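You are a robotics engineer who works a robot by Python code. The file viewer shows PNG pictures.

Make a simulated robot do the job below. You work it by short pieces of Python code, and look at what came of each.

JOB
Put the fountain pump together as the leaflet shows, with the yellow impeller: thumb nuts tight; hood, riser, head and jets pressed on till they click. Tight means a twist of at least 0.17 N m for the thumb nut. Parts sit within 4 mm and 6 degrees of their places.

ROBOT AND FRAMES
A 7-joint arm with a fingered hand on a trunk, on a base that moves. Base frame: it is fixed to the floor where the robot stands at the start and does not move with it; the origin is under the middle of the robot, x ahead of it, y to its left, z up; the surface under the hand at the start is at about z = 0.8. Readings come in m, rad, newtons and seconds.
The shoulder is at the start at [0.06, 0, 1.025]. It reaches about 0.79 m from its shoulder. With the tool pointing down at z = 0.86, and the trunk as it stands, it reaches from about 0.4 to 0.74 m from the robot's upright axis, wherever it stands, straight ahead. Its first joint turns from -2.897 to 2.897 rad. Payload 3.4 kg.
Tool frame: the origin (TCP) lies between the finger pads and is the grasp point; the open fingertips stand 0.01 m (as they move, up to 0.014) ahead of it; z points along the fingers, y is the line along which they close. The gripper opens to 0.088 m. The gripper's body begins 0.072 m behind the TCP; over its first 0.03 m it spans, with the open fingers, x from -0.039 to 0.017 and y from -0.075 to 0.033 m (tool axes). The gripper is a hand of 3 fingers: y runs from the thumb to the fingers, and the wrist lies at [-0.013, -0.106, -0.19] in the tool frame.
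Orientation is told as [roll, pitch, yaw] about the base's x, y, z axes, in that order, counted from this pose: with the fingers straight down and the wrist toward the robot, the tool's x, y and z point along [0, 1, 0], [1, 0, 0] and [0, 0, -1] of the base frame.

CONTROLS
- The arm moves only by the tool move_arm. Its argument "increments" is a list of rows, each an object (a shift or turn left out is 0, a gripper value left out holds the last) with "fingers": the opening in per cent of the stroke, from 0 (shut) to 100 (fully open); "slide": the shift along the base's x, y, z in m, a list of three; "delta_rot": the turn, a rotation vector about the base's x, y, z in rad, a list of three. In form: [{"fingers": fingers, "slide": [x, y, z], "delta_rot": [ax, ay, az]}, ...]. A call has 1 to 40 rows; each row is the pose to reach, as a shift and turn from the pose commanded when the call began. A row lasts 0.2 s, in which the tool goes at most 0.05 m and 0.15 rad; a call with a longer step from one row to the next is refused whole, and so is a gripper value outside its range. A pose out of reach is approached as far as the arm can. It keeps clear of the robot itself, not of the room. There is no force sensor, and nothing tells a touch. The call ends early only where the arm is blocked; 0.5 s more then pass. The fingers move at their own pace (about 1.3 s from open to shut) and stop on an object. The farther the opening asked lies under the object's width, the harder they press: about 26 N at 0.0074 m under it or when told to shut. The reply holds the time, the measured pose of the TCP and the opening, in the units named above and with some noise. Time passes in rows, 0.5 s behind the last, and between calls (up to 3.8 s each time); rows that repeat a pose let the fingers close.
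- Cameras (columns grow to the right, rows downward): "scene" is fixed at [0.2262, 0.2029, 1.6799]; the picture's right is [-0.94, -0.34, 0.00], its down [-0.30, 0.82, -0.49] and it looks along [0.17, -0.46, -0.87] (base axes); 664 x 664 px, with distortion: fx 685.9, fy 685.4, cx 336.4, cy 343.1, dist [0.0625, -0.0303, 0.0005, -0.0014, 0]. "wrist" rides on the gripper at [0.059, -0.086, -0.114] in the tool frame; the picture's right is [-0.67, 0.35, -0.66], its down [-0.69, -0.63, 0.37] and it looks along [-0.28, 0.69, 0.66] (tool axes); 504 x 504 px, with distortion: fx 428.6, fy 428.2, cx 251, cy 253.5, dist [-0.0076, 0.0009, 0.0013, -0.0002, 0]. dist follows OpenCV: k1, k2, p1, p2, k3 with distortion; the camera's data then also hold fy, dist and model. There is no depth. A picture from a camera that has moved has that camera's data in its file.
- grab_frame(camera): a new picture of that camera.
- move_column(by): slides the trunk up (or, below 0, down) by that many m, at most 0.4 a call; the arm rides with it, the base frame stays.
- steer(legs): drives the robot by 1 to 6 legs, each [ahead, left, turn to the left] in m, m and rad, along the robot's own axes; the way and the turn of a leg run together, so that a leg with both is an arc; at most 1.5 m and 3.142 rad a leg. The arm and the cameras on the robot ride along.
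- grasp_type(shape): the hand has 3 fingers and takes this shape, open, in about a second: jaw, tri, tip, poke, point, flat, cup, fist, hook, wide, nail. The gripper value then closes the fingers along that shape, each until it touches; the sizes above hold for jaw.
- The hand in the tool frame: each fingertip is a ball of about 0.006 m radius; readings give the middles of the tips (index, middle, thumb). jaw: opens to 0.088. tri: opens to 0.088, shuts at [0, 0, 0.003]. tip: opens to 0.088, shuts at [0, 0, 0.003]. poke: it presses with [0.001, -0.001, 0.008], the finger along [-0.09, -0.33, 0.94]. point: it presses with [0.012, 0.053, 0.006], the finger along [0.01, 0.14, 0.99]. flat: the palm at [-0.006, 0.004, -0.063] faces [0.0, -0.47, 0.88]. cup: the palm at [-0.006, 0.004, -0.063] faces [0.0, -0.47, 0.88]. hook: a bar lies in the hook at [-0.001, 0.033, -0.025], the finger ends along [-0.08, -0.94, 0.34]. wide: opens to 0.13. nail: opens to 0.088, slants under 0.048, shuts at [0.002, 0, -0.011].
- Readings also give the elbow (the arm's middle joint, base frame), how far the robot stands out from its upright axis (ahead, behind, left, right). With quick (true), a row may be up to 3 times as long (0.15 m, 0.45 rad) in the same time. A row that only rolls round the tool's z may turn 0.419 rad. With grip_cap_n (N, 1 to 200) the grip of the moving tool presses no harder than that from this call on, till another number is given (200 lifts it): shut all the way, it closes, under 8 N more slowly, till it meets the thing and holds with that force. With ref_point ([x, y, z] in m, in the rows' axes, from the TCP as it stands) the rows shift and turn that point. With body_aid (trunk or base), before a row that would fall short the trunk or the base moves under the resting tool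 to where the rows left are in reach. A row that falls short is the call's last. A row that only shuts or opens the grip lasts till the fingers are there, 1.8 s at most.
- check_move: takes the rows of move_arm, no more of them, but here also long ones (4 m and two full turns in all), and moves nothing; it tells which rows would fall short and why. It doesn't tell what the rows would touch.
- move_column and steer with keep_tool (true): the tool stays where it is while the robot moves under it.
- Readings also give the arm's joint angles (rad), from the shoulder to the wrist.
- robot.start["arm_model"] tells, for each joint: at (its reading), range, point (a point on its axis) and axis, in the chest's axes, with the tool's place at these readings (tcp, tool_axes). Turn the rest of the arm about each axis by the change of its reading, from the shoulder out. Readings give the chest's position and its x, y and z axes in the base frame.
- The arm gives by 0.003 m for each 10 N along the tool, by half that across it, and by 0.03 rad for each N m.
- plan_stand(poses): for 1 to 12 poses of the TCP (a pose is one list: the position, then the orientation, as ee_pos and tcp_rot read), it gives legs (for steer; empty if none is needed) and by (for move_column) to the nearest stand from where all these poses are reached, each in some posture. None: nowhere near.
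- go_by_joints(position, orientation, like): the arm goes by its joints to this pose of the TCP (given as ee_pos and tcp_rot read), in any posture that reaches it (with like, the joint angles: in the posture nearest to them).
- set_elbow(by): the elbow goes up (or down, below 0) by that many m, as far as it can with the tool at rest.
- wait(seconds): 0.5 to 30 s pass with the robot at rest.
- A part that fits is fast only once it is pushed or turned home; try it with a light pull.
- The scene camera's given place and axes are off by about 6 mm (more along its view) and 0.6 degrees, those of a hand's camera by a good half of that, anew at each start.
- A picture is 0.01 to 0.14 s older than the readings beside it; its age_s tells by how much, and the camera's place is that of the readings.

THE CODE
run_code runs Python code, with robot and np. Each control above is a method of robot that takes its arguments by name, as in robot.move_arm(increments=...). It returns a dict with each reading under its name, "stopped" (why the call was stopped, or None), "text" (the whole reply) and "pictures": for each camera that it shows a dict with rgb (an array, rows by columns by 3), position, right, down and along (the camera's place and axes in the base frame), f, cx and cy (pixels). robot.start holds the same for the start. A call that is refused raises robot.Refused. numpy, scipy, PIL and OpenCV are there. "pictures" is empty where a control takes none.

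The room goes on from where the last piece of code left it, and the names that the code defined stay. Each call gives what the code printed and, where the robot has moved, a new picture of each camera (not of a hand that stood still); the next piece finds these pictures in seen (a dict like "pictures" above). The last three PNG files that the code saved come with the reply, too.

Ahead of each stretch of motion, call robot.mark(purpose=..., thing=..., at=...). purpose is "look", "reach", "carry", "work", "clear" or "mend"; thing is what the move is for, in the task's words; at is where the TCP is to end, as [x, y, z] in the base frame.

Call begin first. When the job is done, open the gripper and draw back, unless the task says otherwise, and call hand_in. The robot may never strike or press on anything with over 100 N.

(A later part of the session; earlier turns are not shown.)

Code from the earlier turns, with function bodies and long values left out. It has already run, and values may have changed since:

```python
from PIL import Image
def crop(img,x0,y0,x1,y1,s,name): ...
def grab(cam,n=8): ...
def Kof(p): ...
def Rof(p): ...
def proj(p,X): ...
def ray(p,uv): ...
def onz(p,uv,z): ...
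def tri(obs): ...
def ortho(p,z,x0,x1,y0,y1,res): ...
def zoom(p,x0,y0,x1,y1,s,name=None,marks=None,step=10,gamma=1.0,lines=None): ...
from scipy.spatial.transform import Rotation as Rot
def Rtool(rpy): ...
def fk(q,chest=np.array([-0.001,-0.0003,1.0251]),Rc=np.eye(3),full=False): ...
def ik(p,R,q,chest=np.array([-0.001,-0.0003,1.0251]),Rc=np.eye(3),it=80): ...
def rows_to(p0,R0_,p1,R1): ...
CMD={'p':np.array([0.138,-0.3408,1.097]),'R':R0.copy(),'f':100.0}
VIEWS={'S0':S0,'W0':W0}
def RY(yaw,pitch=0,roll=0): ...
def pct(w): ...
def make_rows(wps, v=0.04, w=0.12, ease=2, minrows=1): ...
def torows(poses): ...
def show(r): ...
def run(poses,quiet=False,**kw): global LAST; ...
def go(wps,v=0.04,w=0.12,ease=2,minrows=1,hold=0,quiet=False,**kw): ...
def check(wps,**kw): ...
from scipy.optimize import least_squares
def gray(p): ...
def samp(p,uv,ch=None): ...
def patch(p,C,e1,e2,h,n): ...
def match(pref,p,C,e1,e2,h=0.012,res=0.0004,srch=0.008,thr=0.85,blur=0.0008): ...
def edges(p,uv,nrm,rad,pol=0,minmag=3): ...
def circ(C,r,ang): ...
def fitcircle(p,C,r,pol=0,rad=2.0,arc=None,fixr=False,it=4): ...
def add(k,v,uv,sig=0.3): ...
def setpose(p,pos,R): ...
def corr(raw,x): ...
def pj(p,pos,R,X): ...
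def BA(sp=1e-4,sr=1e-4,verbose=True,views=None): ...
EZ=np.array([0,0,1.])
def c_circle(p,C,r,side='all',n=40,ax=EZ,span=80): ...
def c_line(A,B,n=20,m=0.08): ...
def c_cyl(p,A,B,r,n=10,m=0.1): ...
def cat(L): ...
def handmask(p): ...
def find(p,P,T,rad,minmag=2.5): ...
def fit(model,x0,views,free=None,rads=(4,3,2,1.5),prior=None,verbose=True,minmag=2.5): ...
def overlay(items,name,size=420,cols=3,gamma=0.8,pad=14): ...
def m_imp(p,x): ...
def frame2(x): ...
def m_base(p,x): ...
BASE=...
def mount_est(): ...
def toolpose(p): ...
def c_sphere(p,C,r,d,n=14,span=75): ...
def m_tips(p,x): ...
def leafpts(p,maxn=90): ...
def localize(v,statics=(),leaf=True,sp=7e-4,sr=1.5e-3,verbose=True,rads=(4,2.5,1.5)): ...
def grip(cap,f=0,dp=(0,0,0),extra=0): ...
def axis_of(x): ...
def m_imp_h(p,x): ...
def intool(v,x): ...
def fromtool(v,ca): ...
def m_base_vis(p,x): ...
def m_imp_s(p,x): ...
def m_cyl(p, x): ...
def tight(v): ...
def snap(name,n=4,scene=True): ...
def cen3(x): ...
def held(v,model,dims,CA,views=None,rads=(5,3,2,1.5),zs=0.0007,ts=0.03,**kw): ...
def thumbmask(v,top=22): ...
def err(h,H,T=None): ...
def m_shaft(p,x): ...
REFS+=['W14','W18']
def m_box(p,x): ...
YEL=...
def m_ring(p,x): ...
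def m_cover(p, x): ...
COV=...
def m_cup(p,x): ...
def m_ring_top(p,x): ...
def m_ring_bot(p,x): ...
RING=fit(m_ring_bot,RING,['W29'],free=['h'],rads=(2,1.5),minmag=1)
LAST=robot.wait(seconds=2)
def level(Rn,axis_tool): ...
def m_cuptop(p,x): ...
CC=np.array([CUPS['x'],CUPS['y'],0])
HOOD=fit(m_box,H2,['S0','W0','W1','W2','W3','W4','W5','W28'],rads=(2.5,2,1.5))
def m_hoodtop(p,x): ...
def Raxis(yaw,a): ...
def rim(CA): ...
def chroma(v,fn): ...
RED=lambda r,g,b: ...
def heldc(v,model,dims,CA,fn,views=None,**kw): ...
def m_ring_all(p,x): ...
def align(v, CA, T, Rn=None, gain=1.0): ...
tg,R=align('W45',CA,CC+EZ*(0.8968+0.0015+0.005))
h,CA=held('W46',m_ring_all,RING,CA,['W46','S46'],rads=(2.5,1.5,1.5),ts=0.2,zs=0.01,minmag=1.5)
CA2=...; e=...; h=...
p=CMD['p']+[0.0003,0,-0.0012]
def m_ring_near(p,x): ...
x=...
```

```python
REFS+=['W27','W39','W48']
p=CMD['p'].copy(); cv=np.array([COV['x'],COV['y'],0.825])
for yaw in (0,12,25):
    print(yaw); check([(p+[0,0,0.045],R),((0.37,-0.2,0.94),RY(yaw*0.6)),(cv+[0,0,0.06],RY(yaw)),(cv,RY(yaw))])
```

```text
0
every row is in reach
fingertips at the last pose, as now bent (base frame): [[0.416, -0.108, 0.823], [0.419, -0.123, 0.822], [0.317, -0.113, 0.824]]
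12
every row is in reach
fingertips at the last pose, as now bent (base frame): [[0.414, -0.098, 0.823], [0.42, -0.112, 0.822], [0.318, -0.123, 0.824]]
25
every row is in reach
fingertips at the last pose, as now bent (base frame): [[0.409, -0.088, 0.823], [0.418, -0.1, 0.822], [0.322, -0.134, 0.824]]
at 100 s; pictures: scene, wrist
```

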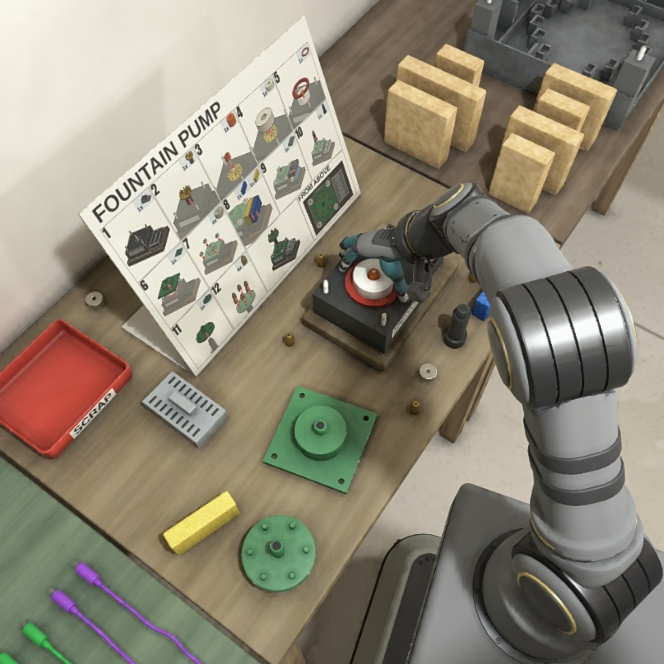

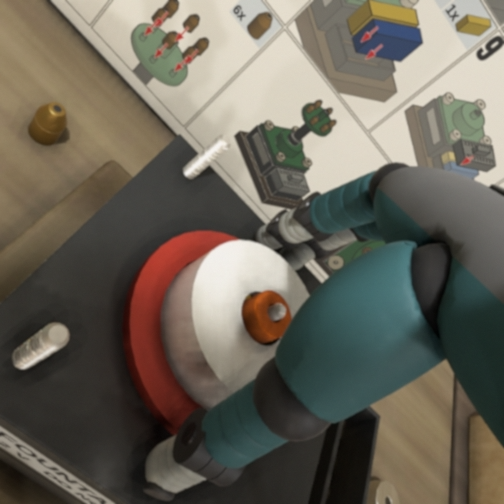

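```python
Rc=RY(3)
robot.mark(purpose='reach',thing='green cover',at=[COV['x'],COV['y'],0.826])
go([(p+[0,0,0.045],RY(-14)),((0.368,-0.24,0.945),RY(-6)),((0.366,-0.15,0.92),RY(1))]); snap('50')
go([(cv+[0,0.002,0.047],Rc,98)]); snap('51')
localize('W50',[]); localize('W51',[])
overlay([(v,m_cover,COV) for v in ['W50','W51']],'a.png',size=700,cols=2,pad=15)
x=fit(m_ring_near,x,['S51'],free=['x','y'],rads=(2,1.5),minmag=1.5)
zoom(VIEWS['S51'],320,235,430,330,7,'b.png')
```

```text
t 101.8 ee [0.366, -0.1487, 0.9198] rot [-0.1 -0.2  1. ] w 0.0809 cmd [ 0.366 -0.15   0.92 ] stopped None q [0.236, -0.136, -0.433, 2.41, 0.822, 0.473, -1.37]
t 103.0 ee [0.3668, -0.1088, 0.8711] rot [-0.2 -0.2  2.8] w 0.0824 cmd [ 0.367  -0.1113  0.872 ] stopped None q [0.112, -0.054, -0.445, 2.536, 1.293, 0.342, -1.792]
W50 leaf 24 edges 0 med 0.4 corr [ 0.1  0.5  0.   0.5  0.3 -1.8] sd [0.39 0.38 0.24] tool [ 0.3654 -0.1496  0.92  ] tool-cmd mm [-0.6  0.4 -0. ] deg [-0.12 -0.21 -0.06]
W51 leaf 1 edges 0 med 0.16 corr [-0.3  0.7  0.4  1.2  0.7 -0.4] sd [0.49 0.45 0.64] tool [ 0.367  -0.1096  0.8713] tool-cmd mm [ 0.1  1.6 -0.7] deg [-0.2  -0.13 -0.4 ]
{'x': (0.3697, 0.0001), 'y': (-0.3302, 0.0001)} n 55 med 0.21
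at 103 s; pictures: scene, wrist, a.png, b.png
```

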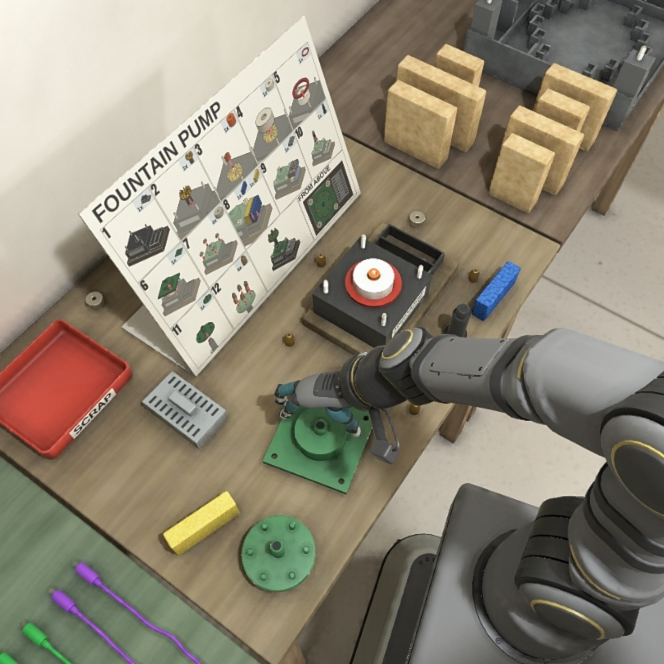

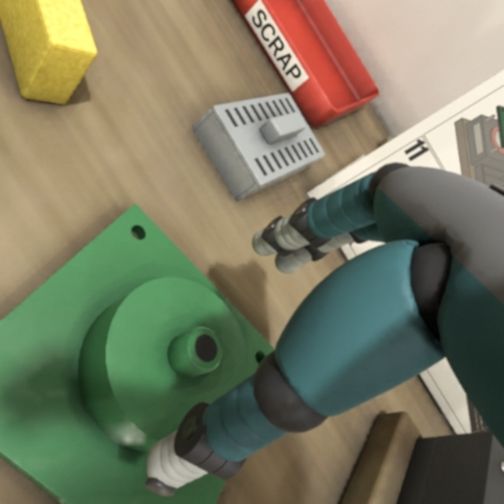

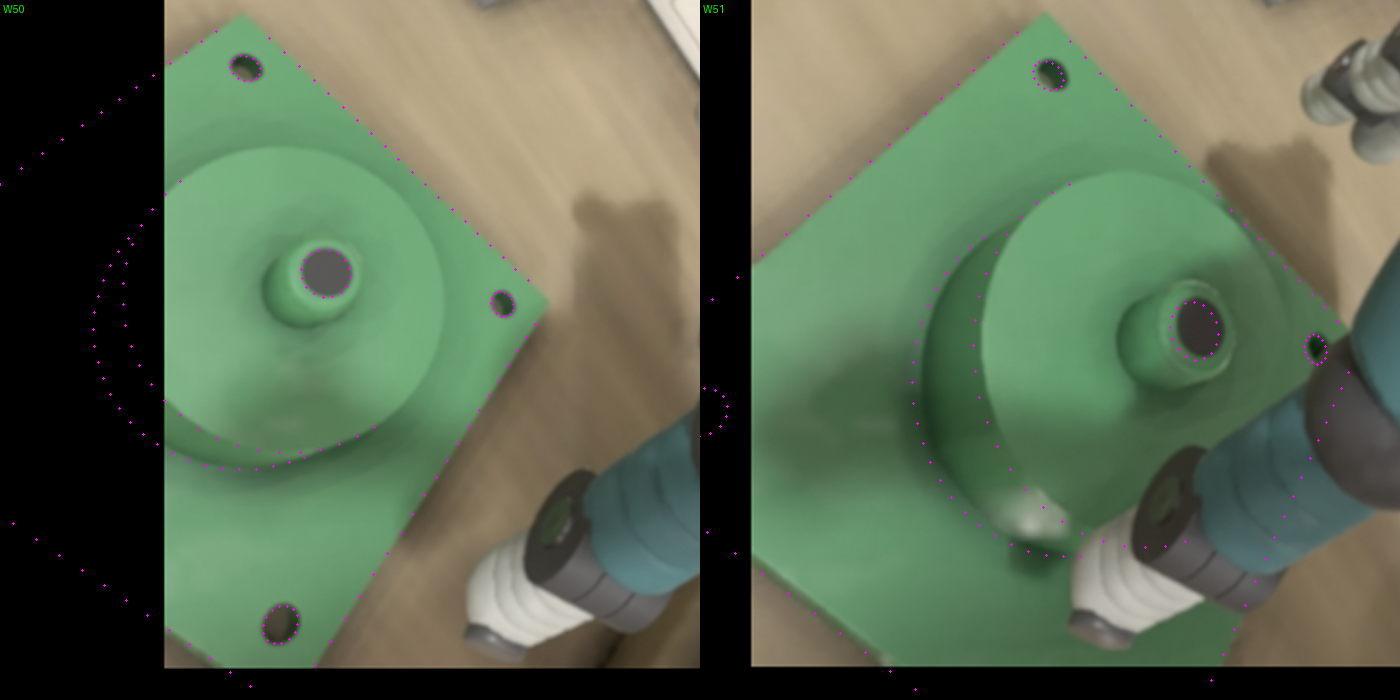

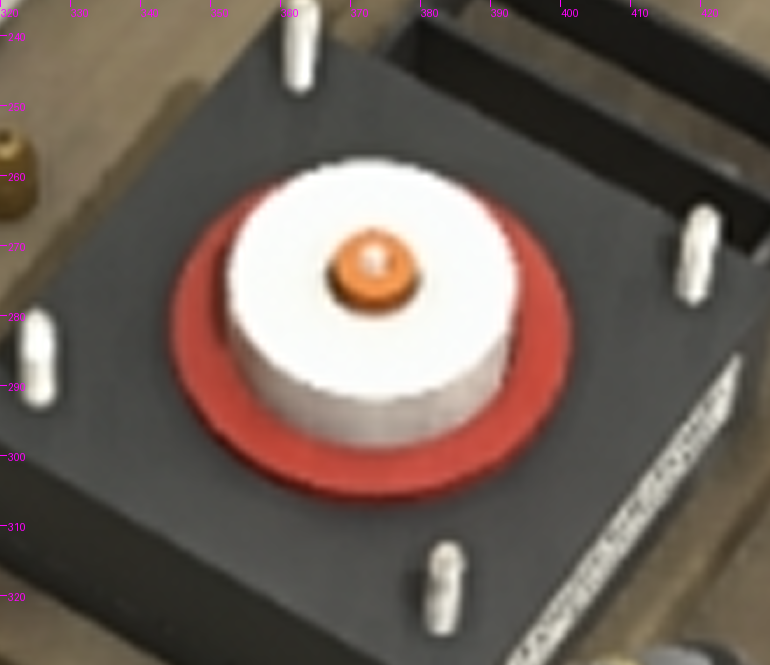

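```python
def coverG(x):
    F=frame2(x); z=x['z']; a=axis_of(x); Rm=Rot.from_rotvec(np.cross(EZ,a)).as_matrix(); O=F(0,0,z); return (lambda u,v,w: O+Rm@(F(u,v,z+w)-O)),a
def m_cover(p,x):
    G,a=coverG(x); h=x['hp']; s=x['s']; cs=[(h,h),(h,-h),(-h,-h),(-h,h)]; L=[]; O=G(0,0,0)
    for i in range(4):
        A,Bq=G(*cs[i],0),G(*cs[(i+1)%4],0); L.append(c_line(A,Bq,24))
    for u,v in[(1,1),(1,-1),(-1,-1),(-1,1)]: L.append(c_circle(p,G(u*s,v*s,0),x['rh'],n=14,ax=a))
    L+=[c_circle(p,G(0,0,x['hd']),x['rd'],ax=a,n=44),c_circle(p,G(0,0,0),x['rd'],'near',ax=a,n=24,span=60),c_circle(p,G(0,0,x['hn']),x['rn0'],ax=a,n=20)]
    return L
for v in ['W50','W51']: tight(v)
COV=fit(m_cover,dict(COV,rd=0.0335),['S0','W0','W1','W50'],minmag=1.5)
localize('W51',[(m_cover,COV),(m_box,HOOD)],leaf=False,rads=(6,4,2.5,1.5))
COV=fit(m_cover,COV,['S0','W0','W1','W50','W51'],minmag=1.5)
YEL=fit(m_box,YEL,['S0','W51'],rads=(4,3,2,1.5))
overlay([(v,m_cover,COV) for v in ['W50','W51','S0']]+[('W51',m_box,YEL)],'a.png',size=640,cols=2,pad=15)
g=np.array([COV['x'],COV['y'],COV['z']+COV['hd']-0.0115+0.003])+Rc@np.array([0.0018,-0.0003,0])+[0,-0.0008,0]; print(g)
go([((g[0],g[1],0.85),Rc,98),(g,Rc,96)],v=0.018); snap('52'); thumbmask('W52',26)
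localize('W52',[(m_cover,COV),(m_box,HOOD)],leaf=False,rads=(6,4,2.5,1.5)); CA=intool('W52',COV); print(CA)
```

```text
{'x': (0.3671, 0.0), 'y': (-0.1131, 0.0), 'z': (0.8075, 0.0001), 'a': (-0.013, 0.0005), 'hp': (0.0599, 0.0), 's': (0.048, 0.0), 'rh': (0.0039, 0.0), 'hd': (0.0265, 0.0001), 'rd': (0.0344, 0.0), 'hn': (0.0408, 0.0001), 'rn0': (0.0053, 0.0)} n 508 med 0.14
W51 leaf 0 edges 258 med 0.3 corr [-0.8  1.3 -0.6 -0.8  2.1 -0.9] sd [0.17 0.15 0.11] tool [ 0.3659 -0.1092  0.8713] tool-cmd mm [-1.   2.1 -0.7] deg [-0.09 -0.15 -0.32]
{'x': (0.3671, 0.0), 'y': (-0.1131, 0.0), 'z': (0.8075, 0.0001), 'a': (-0.0126, 0.0004), 'hp': (0.0599, 0.0), 's': (0.048, 0.0), 'rh': (0.0038, 0.0), 'hd': (0.0265, 0.0001), 'rd': (0.0344, 0.0), 'hn': (0.0408, 0.0001), 'rn0': (0.0053, 0.0)} n 656 med 0.14
{'x': (0.4617, 0.0001), 'y': (0.0501, 0.0001), 'z': (0.8409, 0.0001), 'a': (-2.1588, 0.0015), 'la': (0.09, 0.0001), 'lb': (0.0218, 0.0001), 'h': (0.0389, 0.0001)} n 175 med 0.11
[ 0.3668 -0.1121  0.8255]
t 104.2 ee [0.3665, -0.111, 0.8264] rot [-0.1 -0.2  2.8] w 0.0821 cmd [ 0.3668 -0.1121  0.8255] stopped None q [0.12, 0.148, -0.452, 2.545, 1.813, 0.422, -2.309]
W52 leaf 0 edges 232 med 0.39 corr [ 0.6  0.4 -1.7  0.3  2.1 -1.8] sd [0.14 0.11 0.1 ] tool [ 0.3651 -0.1113  0.827 ] tool-cmd mm [-1.7  0.8  1.5] deg [ 0.  -0.2 -0.3]
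(array([-0.0019,  0.0019,  0.0195]), array([-0.0001,  0.0035, -1.    ]))
at 104 s; pictures: scene, wrist, a.png
```

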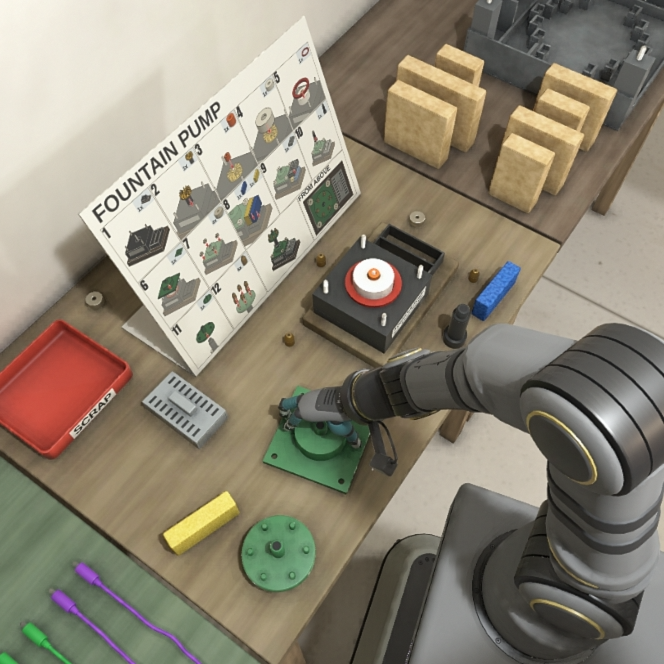

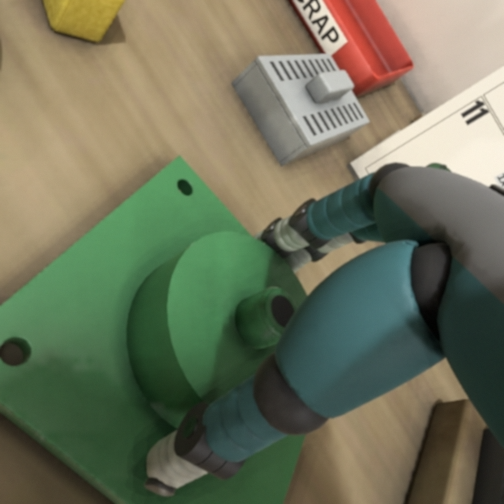

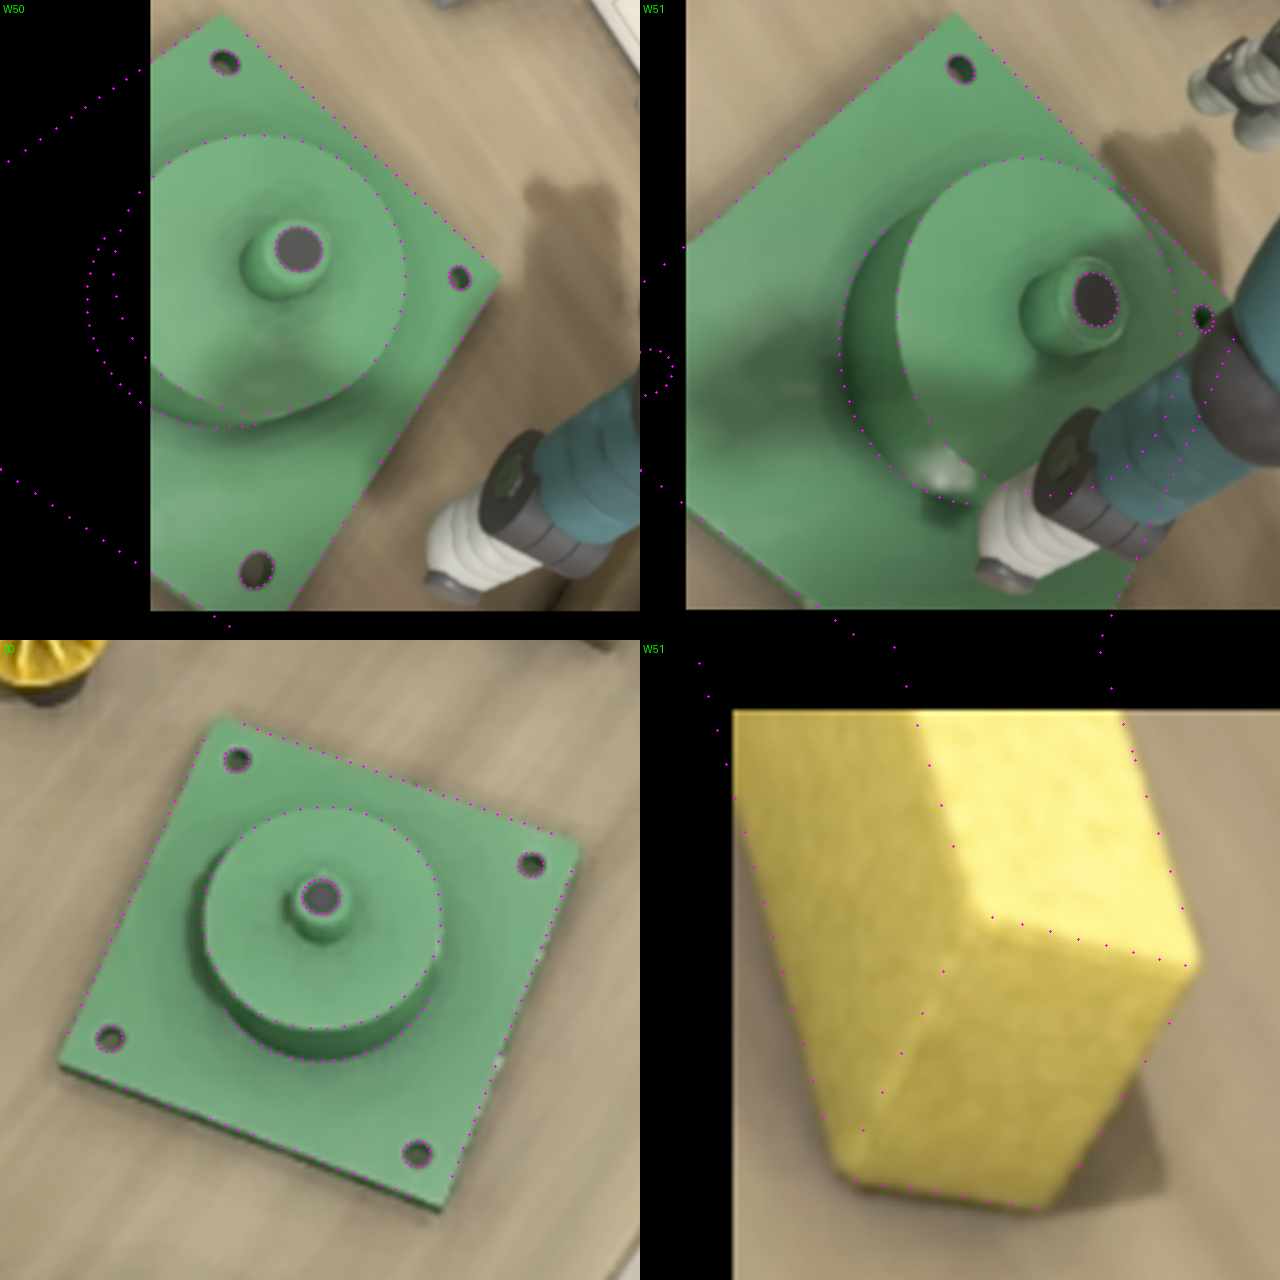

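```python
def yawof(Rt): return np.arctan2(Rt[1,1],Rt[0,1])
def held6(v,model,dims,CA,da,views=None,rads=(5,3,2,1.5),zs=0.002,ts=0.1,**kw):
    x=dict(dims); x.update(fromtool(v,CA)); t,Rt=toolpose(VIEWS[v]); x['a']=yawof(Rt)+da
    pr={'z':(x['z'],zs/4),'tx':(x['tx'],ts/4),'ty':(x['ty'],ts/4)}
    h=fit(model,x,views or [v],free=['x','y','z','tx','ty','a'],rads=rads,prior=pr,**kw); ca=intool(v,h); da=h['a']-yawof(Rt); print('in tool',ca,'da deg',round(np.degrees(da),2))
    return h,ca,da
DA=COV['a']-yawof(toolpose(VIEWS['W52'])[1])
grip(18,dp=Rc@np.array([0,0.0012,0.003]))
robot.mark(purpose='carry',thing='green cover',at=[0.37,-0.329,0.903])
go([(CMD['p']+[0.002,-0.002,0.025],Rc)],v=0.012,ease=1)
snap('53'); thumbmask('W53',26)
h,CA,DA=held6('W53',m_cover,COV,(CA[0]-[0,0.0012,0.003],CA[1]),DA,rads=(8,5,3,2,1.5),minmag=1.5); print(LAST['fingertips'])
overlay([('W53',m_cover,h)],'a.png',size=700,cols=2,pad=15)
```

```text
t 105.6 ee [0.3682, -0.1121, 0.8214] rot [-0.1 -0.2  2.8] w 0.0725 cmd [ 0.3679 -0.1121  0.8225] stopped None q [0.12, 0.176, -0.45, 2.538, 1.852, 0.436, -2.346]
tips [[0.0044, 0.0455, 0.0032], [-0.0092, 0.0354, 0.0036], [0.0006, -0.0438, 0.0028]]
t 107.0 ee [0.3705, -0.1128, 0.8489] rot [-0.1 -0.3  2.6] w 0.0694 cmd [ 0.3699 -0.1141  0.8475] stopped None q [0.117, 0.065, -0.452, 2.524, 1.578, 0.379, -2.073]
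{'x': (0.3699, 0.0001), 'y': (-0.1124, 0.0), 'z': (0.8372, 0.0001), 'tx': (0.0001, 0.0012), 'ty': (-0.0066, 0.0011), 'a': (-0.0357, 0.0008)} n 102 med 0.29
in tool (array([-0.0003, -0.0014,  0.011 ]), array([-0.0082,  0.0043, -1.    ])) da deg -4.74
[[0.0053, 0.0379, 0.005], [-0.0089, 0.0366, 0.0033], [0.0009, -0.0378, 0.002]]
at 107 s; pictures: scene, wrist, a.png
```

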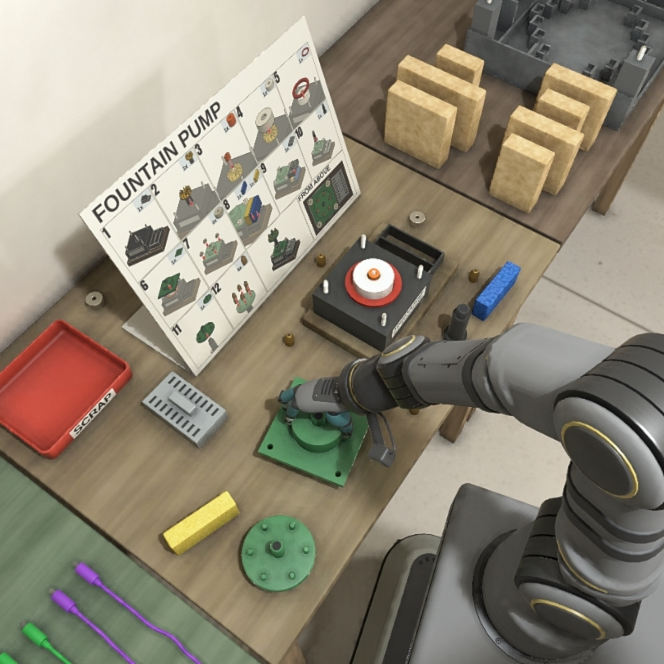

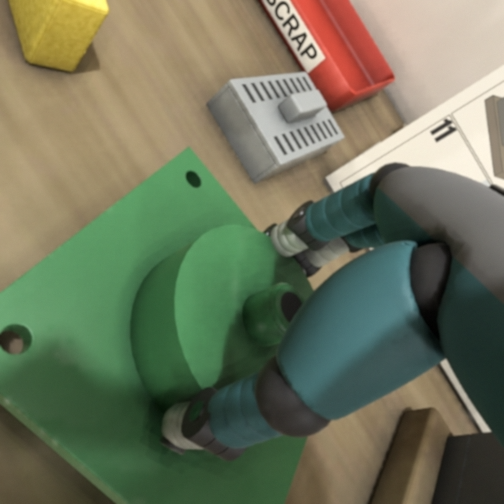

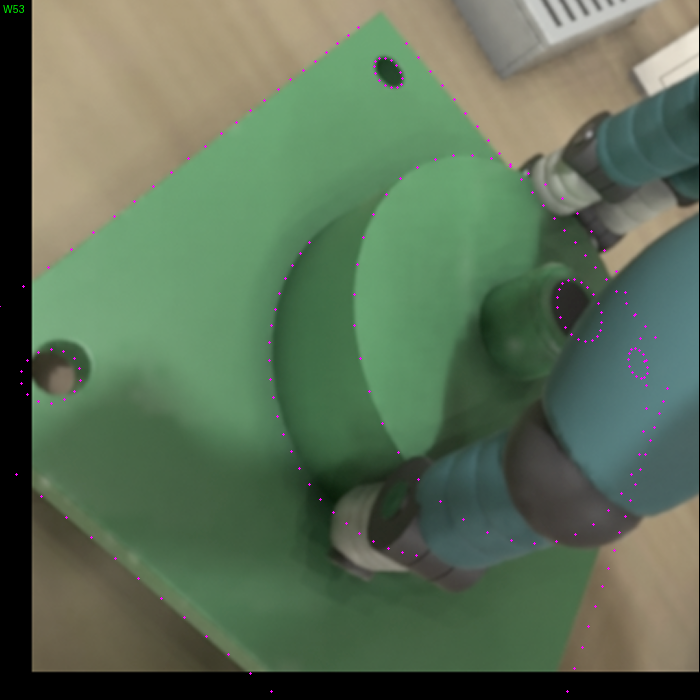

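```python
localize('W53',[(m_box,HOOD),(m_box,YEL)],leaf=False)
def pnp_init(v,x,pts):
    # pts: list of ((u,v,w) on the cover, pixel)
    def f(y):
        z=dict(x); z.update(zip(['x','y','z','a','tx','ty'],y)); G,_=coverG(z)
        return np.r_[np.concatenate([proj(VIEWS[vv],G(*q))[0]-uv for vv,q,uv in pts]),y[4]/0.02,y[5]/0.02]
    s=least_squares(f,[x[k] for k in ['x','y','z','a','tx','ty']],x_scale=1e-3); z=dict(x); z.update(zip(['x','y','z','a','tx','ty'],s.x)); print(np.round(s.fun,1)); return z
x=pnp_init('W53',h,[('W53',(0.048,0.048,0),(193.5,179)),('W53',(-0.048,0.048,0),(15,338)),('W53',(0.06,0.06,0),(188.5,147)),('S53',(0.048,0.048,0),(269.5,446.5)),('S53',(-0.048,0.048,0),(338,474))])
h=fit(m_cover,x,['W53','S53'],free=['x','y','z','a','tx','ty'],rads=(3,2,1.5,1.5),minmag=1.5)
CA=intool('W53',h); DA=h['a']-yawof(toolpose(VIEWS['W53'])[1]); print(CA,np.degrees(DA))
overlay([('W53',m_cover,h),('S53',m_cover,h)],'a.png',size=700,cols=2,pad=15)
```

```text
W53 leaf 0 edges 142 med 0.32 corr [-0.1  1.3 -0.9  2.2  1.2  0.6] sd [0.31 0.28 0.21] tool [ 0.3695 -0.1128  0.8481] tool-cmd mm [-0.4  1.3  0.6] deg [-0.11 -0.12 -0.34]
[-0.2  0.4 -0.2  0.1  0.1 -0.5 -0.1 -0.4 -0.7 -0.6  0.4  0.1]
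{'x': (0.3705, 0.0), 'y': (-0.1131, 0.0), 'z': (0.8339, 0.0001), 'a': (-0.0373, 0.0007), 'tx': (-0.0029, 0.0008), 'ty': (-0.0274, 0.0009)} n 323 med 0.28
(array([-0.0003,  0.0009,  0.0142]), array([-0.0293, -0.0021, -0.9996])) -4.795547929315846
at 107 s; pictures: a.png
```

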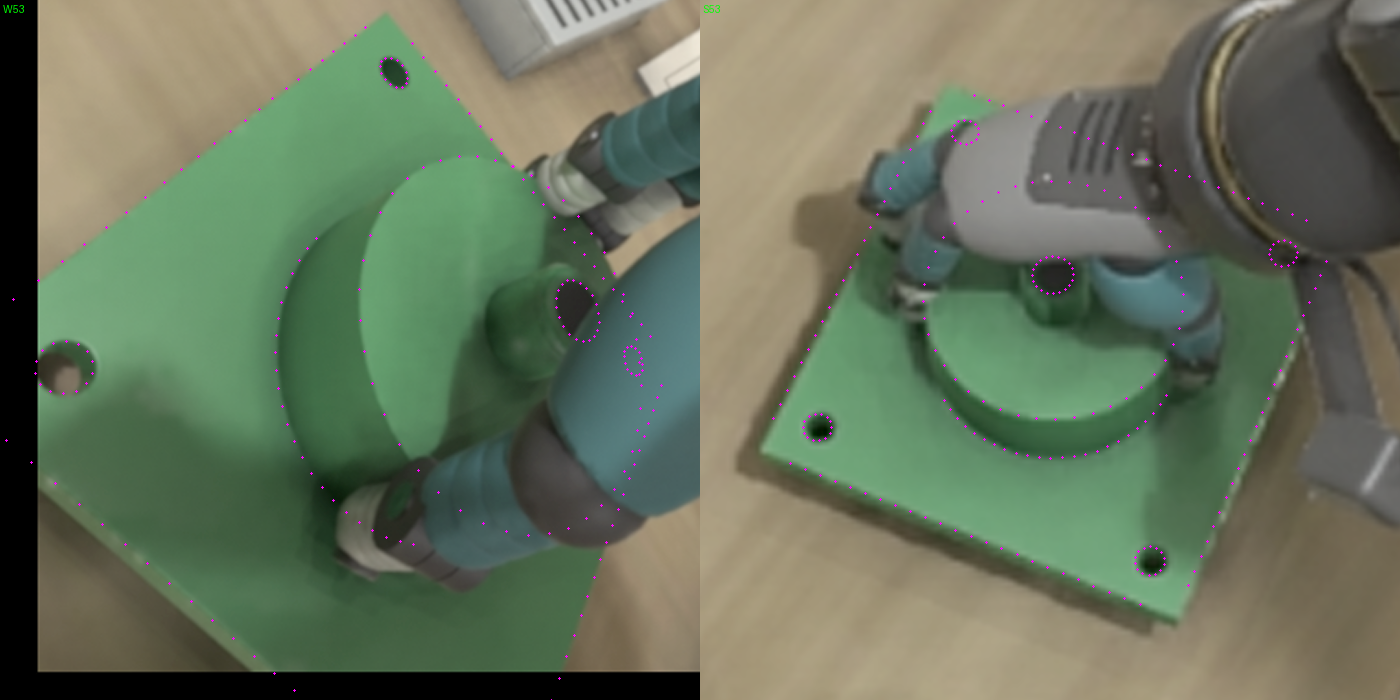

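```python
def pose_for(T,CA,yaw_tool):
    Rn=level(RY(np.degrees(yaw_tool)),CA[1]); return np.array(T)-Rn@CA[0],Rn
BC=np.array([BASE['x'],BASE['y'],0])
tg,R=pose_for(BC+EZ*0.917,CA,BASE['a']-DA)
p=CMD['p']
go([(p+[0.002,-0.01,0.06],RY(1)),((0.372,-0.2,0.945),RY(-4)),((tg[0],tg[1]+0.025,0.948),R),(tg,R)],v=0.03,ease=2)
snap('54'); thumbmask('W54',26); localize('W54',[])
h,CA,DA=held6('W54',m_cover,COV,CA,DA,['W54','S54'],rads=(4,3,2,1.5),minmag=1.5)
def coverr(h):
    G,a=coverG(h); F=frame2(BASE); s=0.048
    print('hole errs mm',[np.round(1000*(G(u*s,v*s,-0.007)-F(u*s,v*s,0))[:2],1).tolist() for u,v in[(1,1),(1,-1),(-1,-1),(-1,1)]],'z',np.round([G(u*s,v*s,0)[2] for u,v in[(1,1),(1,-1),(-1,-1),(-1,1)]],4),'yaw err',round(np.degrees(h['a']-BASE['a']),2))
coverr(h)
overlay([('W54',m_cover,h),('S54',m_cover,h)],'a.png',size=700,cols=2,pad=15)
```

```text
t 109.8 ee [0.3692, -0.3296, 0.9309] rot [-1.7 -0.2 -9.1] w 0.0694 cmd [ 0.3695 -0.3294  0.9312] stopped None q [0.494, 0.319, -0.579, 1.894, 1.014, 0.761, -1.557]
W54 leaf 90 edges 0 med 0.31 corr [ 0.1  0.3 -0.6 -0.1  0.8 -1.1] sd [0.28 0.34 0.14] tool [ 0.3683 -0.33    0.9304] tool-cmd mm [-1.1 -0.6 -0.8] deg [ 0.01 -0.29  0.18]
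{'x': (0.3695, 0.0001), 'y': (-0.3311, 0.0), 'z': (0.9161, 0.0001), 'tx': (-0.0063, 0.0008), 'ty': (0.0005, 0.001), 'a': (-0.2238, 0.0008)} n 318 med 0.25
in tool (array([-0.0005,  0.0013,  0.0143]), array([-0.0287, -0.0033, -0.9996])) da deg -3.97
hole errs mm [[-1.3, 0.2], [0.3, -0.2], [-0.0, -1.9], [-1.7, -1.5]] z [0.9164 0.9163 0.9157 0.9158] yaw err 1.01
at 110 s; pictures: scene, wrist, a.png
```

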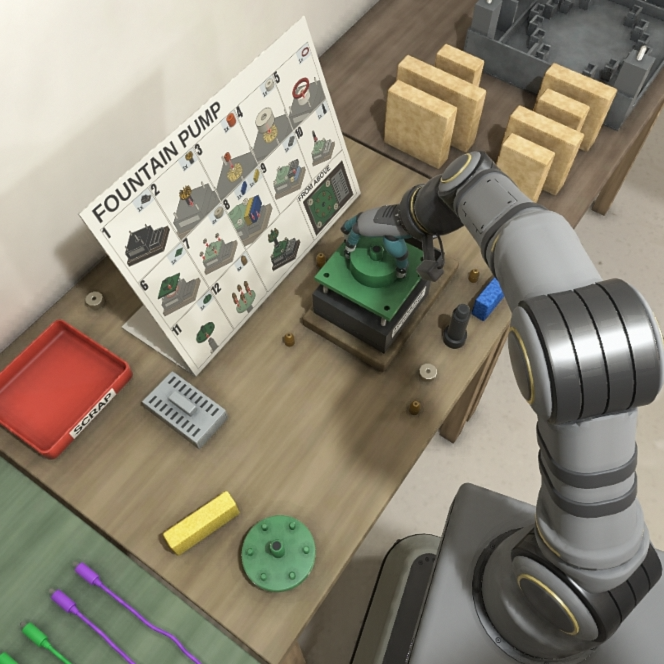

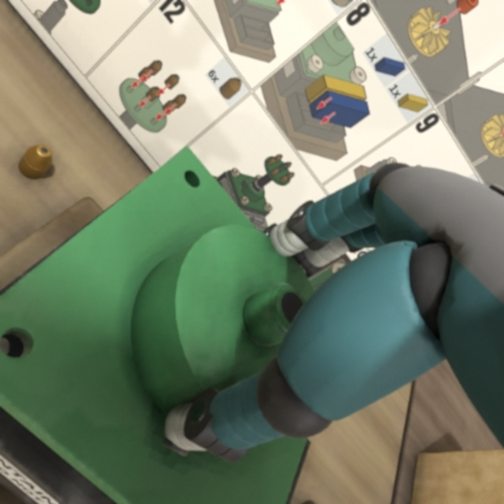

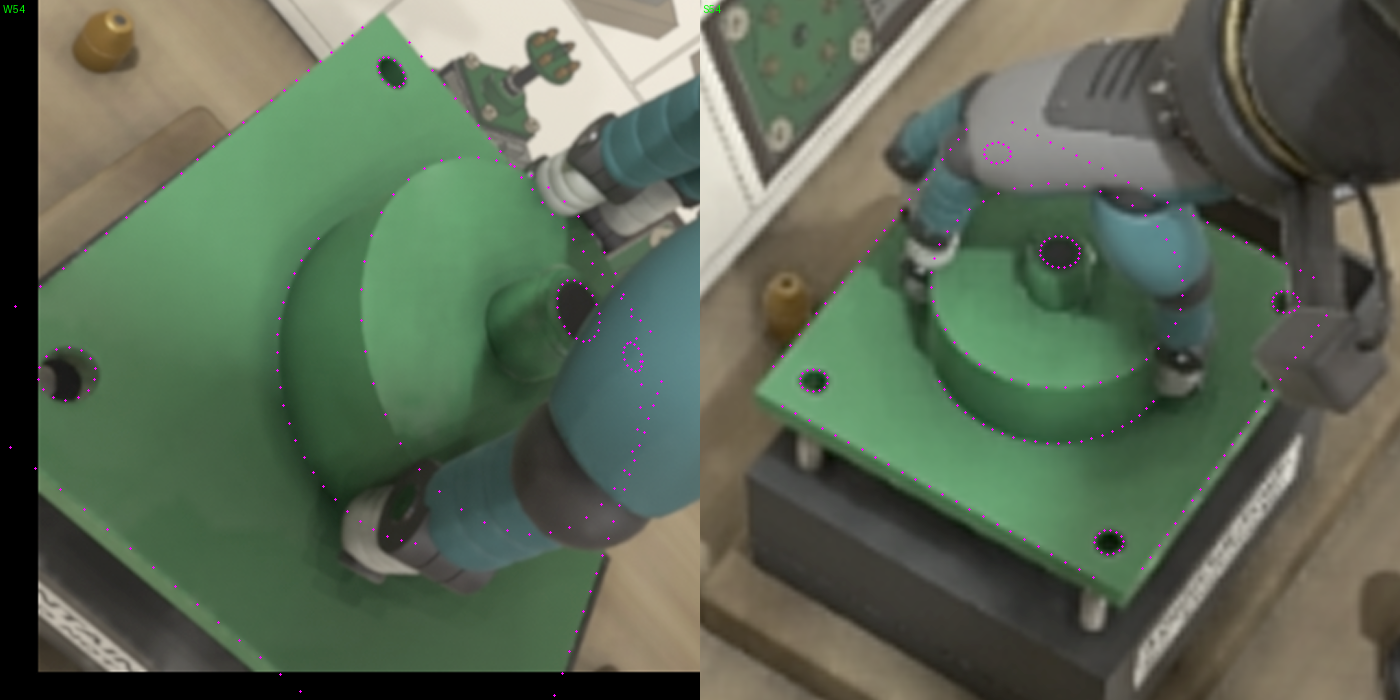

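```python
def align6(v,h,CA,T,yaw):
    t,Rt=toolpose(VIEWS[v]); a=Rt@CA[1]
    dR=Rot.from_rotvec(EZ*(yaw-h['a'])).as_matrix()@Rot.from_rotvec(np.cross(a,EZ)).as_matrix()
    return CMD['p']+(np.array(T)-dR@Rt@CA[0]-t),dR@CMD['R']
tg,R=align6('W54',h,CA,BC+EZ*0.9105,BASE['a'])
go([(tg,R)],v=0.003,w=0.01,ease=0,hold=1)
snap('55'); thumbmask('W55',26); localize('W55',[])
h,CA,DA=held6('W55',m_cover,COV,CA,DA,['W55','S55'],rads=(3,2,1.5),minmag=1.5); coverr(h)
overlay([('W55',m_cover,h),('S55',m_cover,h)],'a.png',size=600,cols=2,pad=15)
```

```text
t 110.6 ee [0.3709, -0.329, 0.924] rot [ -1.8   0.3 -10. ] w 0.0694 cmd [ 0.3703 -0.3286  0.9256] stopped None q [0.447, 0.335, -0.621, 1.904, 1.042, 0.744, -1.559]
W55 leaf 90 edges 0 med 0.3 corr [ 0.4 -0.  -0.8 -1.4  0.5 -0.2] sd [0.28 0.32 0.13] tool [ 0.3701 -0.3294  0.9251] tool-cmd mm [-0.2 -0.8 -0.6] deg [-0.25 -0.19  0.03]
{'x': (0.3712, 0.0001), 'y': (-0.3305, 0.0), 'z': (0.9108, 0.0001), 'tx': (-0.0001, 0.0008), 'ty': (0.0006, 0.0008), 'a': (-0.2505, 0.0007)} n 312 med 0.24
in tool (array([-0.0004,  0.0013,  0.0142]), array([-0.0328, -0.0045, -0.9995])) da deg -4.34
hole errs mm [[1.2, -0.7], [0.4, -0.5], [0.6, 0.3], [1.5, 0.1]] z [0.9108 0.9109 0.9109 0.9108] yaw err -0.53
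at 111 s; pictures: scene, wrist, a.png
```

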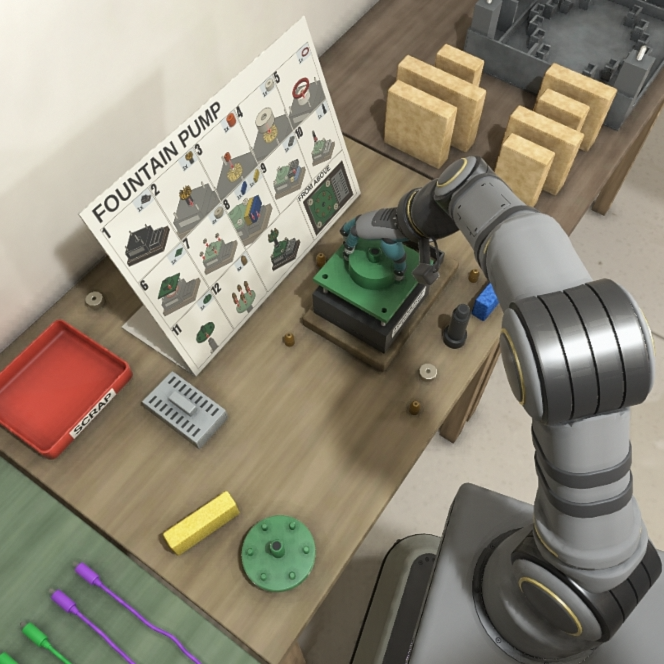

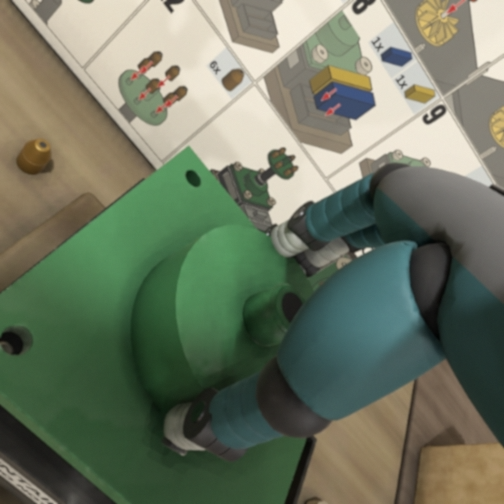

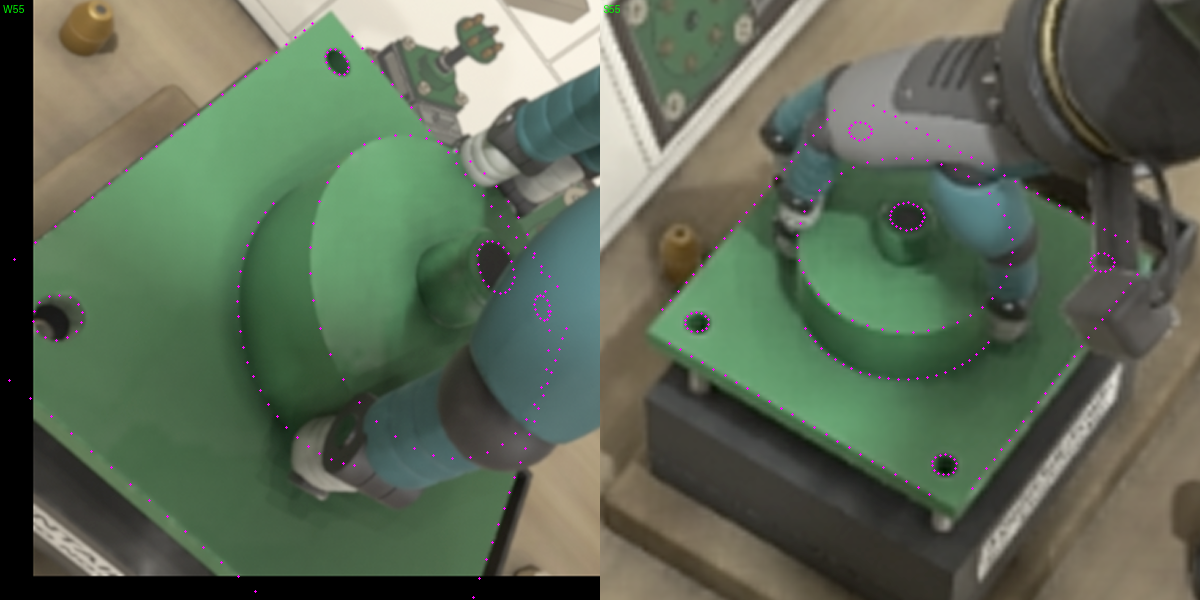

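```python
tg,R=align6('W55',h,CA,BC+EZ*0.9098,BASE['a']-np.radians(0.1))
run([(tg,R,0),(tg+[0,0,-0.001],R,0),(tg+[0,0,-0.003],R,0),(tg+[0,0,-0.005],R,0),(tg+[0,0,-0.007],R,0)])
snap('56'); thumbmask('W56',26); localize('W56',[])
h,CA2,DA=held6('W56',m_cover,COV,CA,DA,['W56','S56'],rads=(5,3,2,1.5),minmag=1.5); coverr(h)
overlay([('W56',m_cover,h),('S56',m_cover,h)],'a.png',size=600,cols=2,pad=15)
if np.linalg.norm(CA2[0]-CA[0])<0.001 and np.linalg.norm(CA2[1]-CA[1])<0.02 and h['z']<0.905:
    tg,R=align6('W56',h,CA2,BC+EZ*h['z'],BASE['a'])
    go([(tg+[0,0,-0.003],R),(tg+[0,0,0.8868-h['z']],R)],v=0.004,ease=0)
    snap('57'); thumbmask('W57',26); localize('W57',[])
    h,CA2,DA=held6('W57',m_cover,COV,CA2,DA,['W57','S57'],rads=(5,3,2,1.5),minmag=1.5); coverr(h)
    overlay([('W57',m_cover,h),('S57',m_cover,h)],'b.png',size=600,cols=2,pad=15)
```

```text
t 111.9 ee [0.3686, -0.3288, 0.9177] rot [-1.8  0.2 -9.9] w 0.0694 cmd [ 0.3694 -0.3284  0.9176] stopped None q [0.457, 0.342, -0.611, 1.918, 1.065, 0.735, -1.59]
W56 leaf 79 edges 0 med 0.3 corr [ 0.6 -0.6 -0.6 -1.5 -0.2 -0.9] sd [0.28 0.33 0.15] tool [ 0.3685 -0.3288  0.9183] tool-cmd mm [-0.8 -0.4  0.7] deg [-0.3  -0.33 -0.18]
{'x': (0.3699, 0.0001), 'y': (-0.3301, 0.0), 'z': (0.9038, 0.0001), 'tx': (-0.0017, 0.001), 'ty': (0.0102, 0.0011), 'a': (-0.2445, 0.0008)} n 307 med 0.29
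in tool (array([-0.0005,  0.0016,  0.0144]), array([-0.0235, -0.0054, -0.9997])) da deg -4.22
hole errs mm [[-0.2, -0.1], [-0.5, 0.0], [-0.4, 0.3], [-0.1, 0.2]] z [0.9036 0.9045 0.9041 0.9032] yaw err -0.18
t 113.2 ee [0.3699, -0.329, 0.901] rot [-1.1  0.5 -9.5] w 0.0693 cmd [ 0.3697 -0.3288  0.9006] stopped None q [0.485, 0.391, -0.588, 1.909, 1.114, 0.74, -1.635]
W57 leaf 67 edges 0 med 0.39 corr [ 0.5  0.8 -1.1 -0.2  1.4 -1.5] sd [0.31 0.33 0.15] tool [ 0.3699 -0.3295  0.9021] tool-cmd mm [ 0.2 -0.7  1.5] deg [-0.07 -0.22 -0.04]
{'x': (0.3709, 0.0001), 'y': (-0.3303, 0.0), 'z': (0.8879, 0.0001), 'tx': (0.0044, 0.0012), 'ty': (-0.0023, 0.001), 'a': (-0.2453, 0.0008)} n 304 med 0.27
in tool (array([-0.0004,  0.0012,  0.0142]), array([-0.0216, -0.0033, -0.9998])) da deg -4.59
hole errs mm [[0.7, -0.3], [0.4, -0.2], [0.4, 0.2], [0.8, 0.1]] z [0.8877 0.8876 0.888  0.8881] yaw err -0.23
at 113 s; pictures: scene, wrist, a.png, b.png
```

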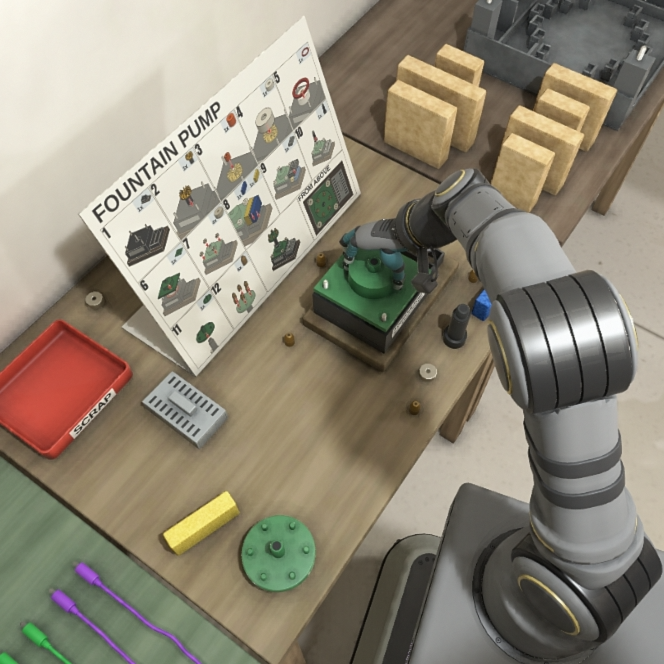

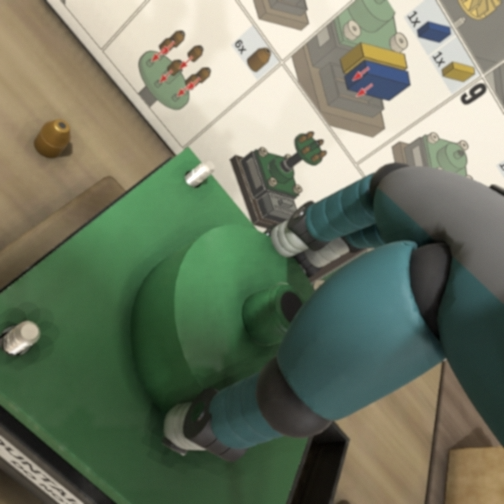

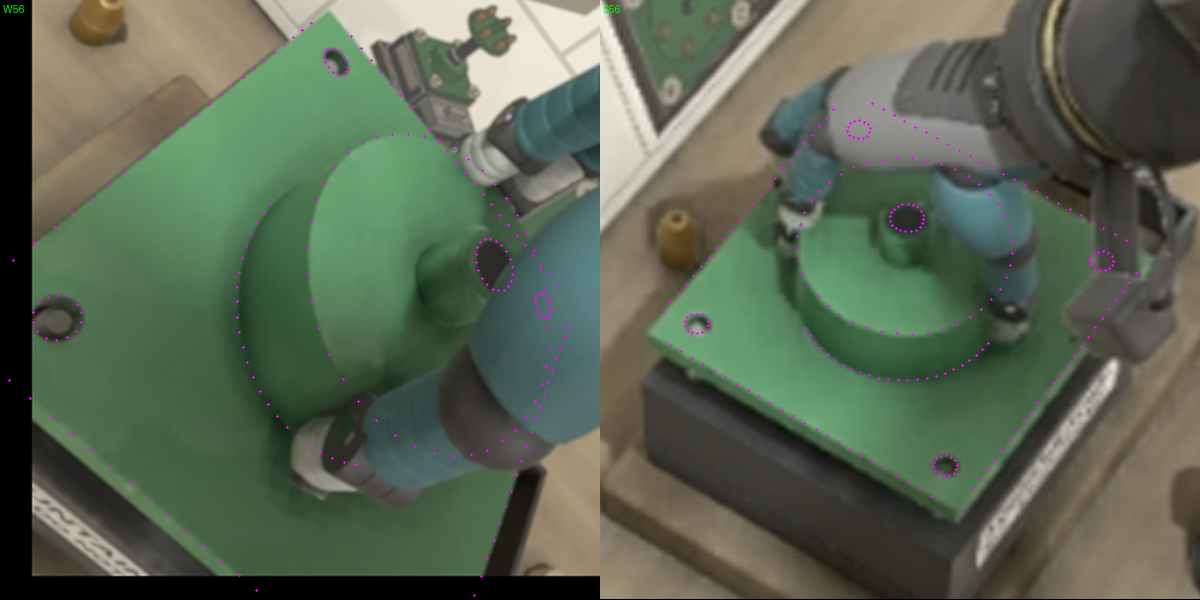

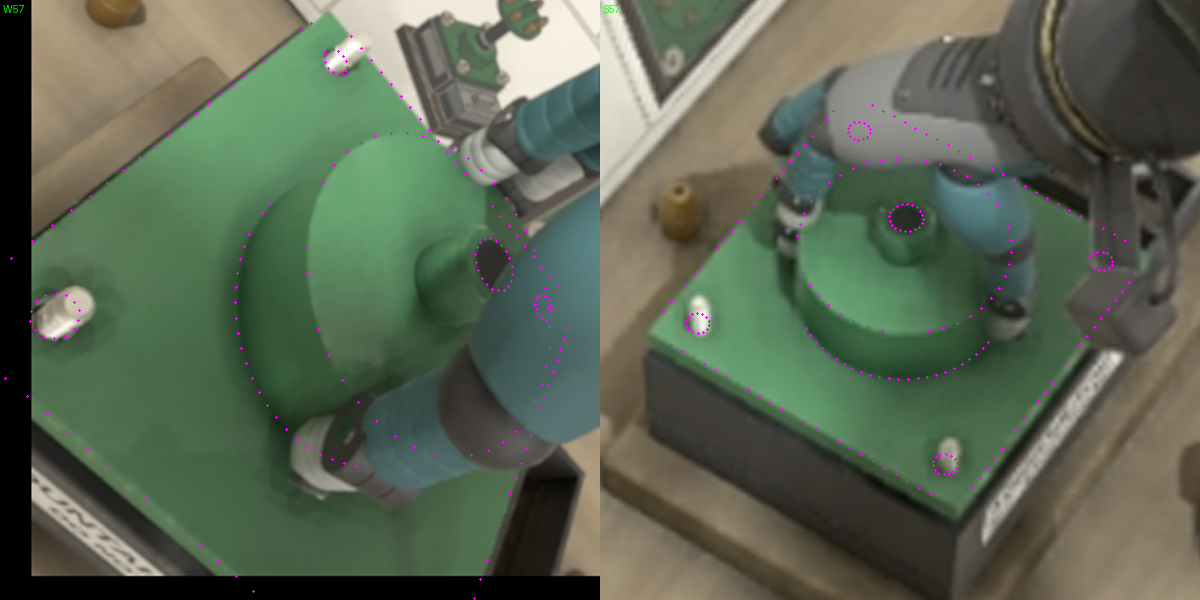

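```python
im=Image.new('RGB',(1500,1500))
for i,k in enumerate(['7','14']):
    t,Rt=toolpose(VIEWS['W'+k]); c=proj(VIEWS['S'+k],t+Rt@[0,-0.015,-0.04])[0]
    def grid(p):
        L=[]
        for y in (-0.06,-0.04,-0.02,0,0.02,0.04): L.append(proj(p,t+np.array([[0.005*(y>0),y,0.01],[0.005*(y>0),y,-0.08]])@Rt.T))
        for z in (0,-0.02,-0.04,-0.06,-0.08): L.append(proj(p,t+np.array([[0.0,-0.06,z],[0,0,z],[0.005,0,z],[0.005,0.04,z]])@Rt.T))
        return L
    im.paste(zoom(VIEWS['S'+k],c[0]-41.6,c[1]-41.6,c[0]+41.6,c[1]+41.6,9,lines=grid(VIEWS['S'+k])),(0,750*i))
    im.paste(zoom(VIEWS['W'+k],170,150,470,450,2.5,step=20,lines=grid(VIEWS['W'+k])),(750,750*i))
im.save('a.png')
```

```text
at 113 s; pictures: a.png
```

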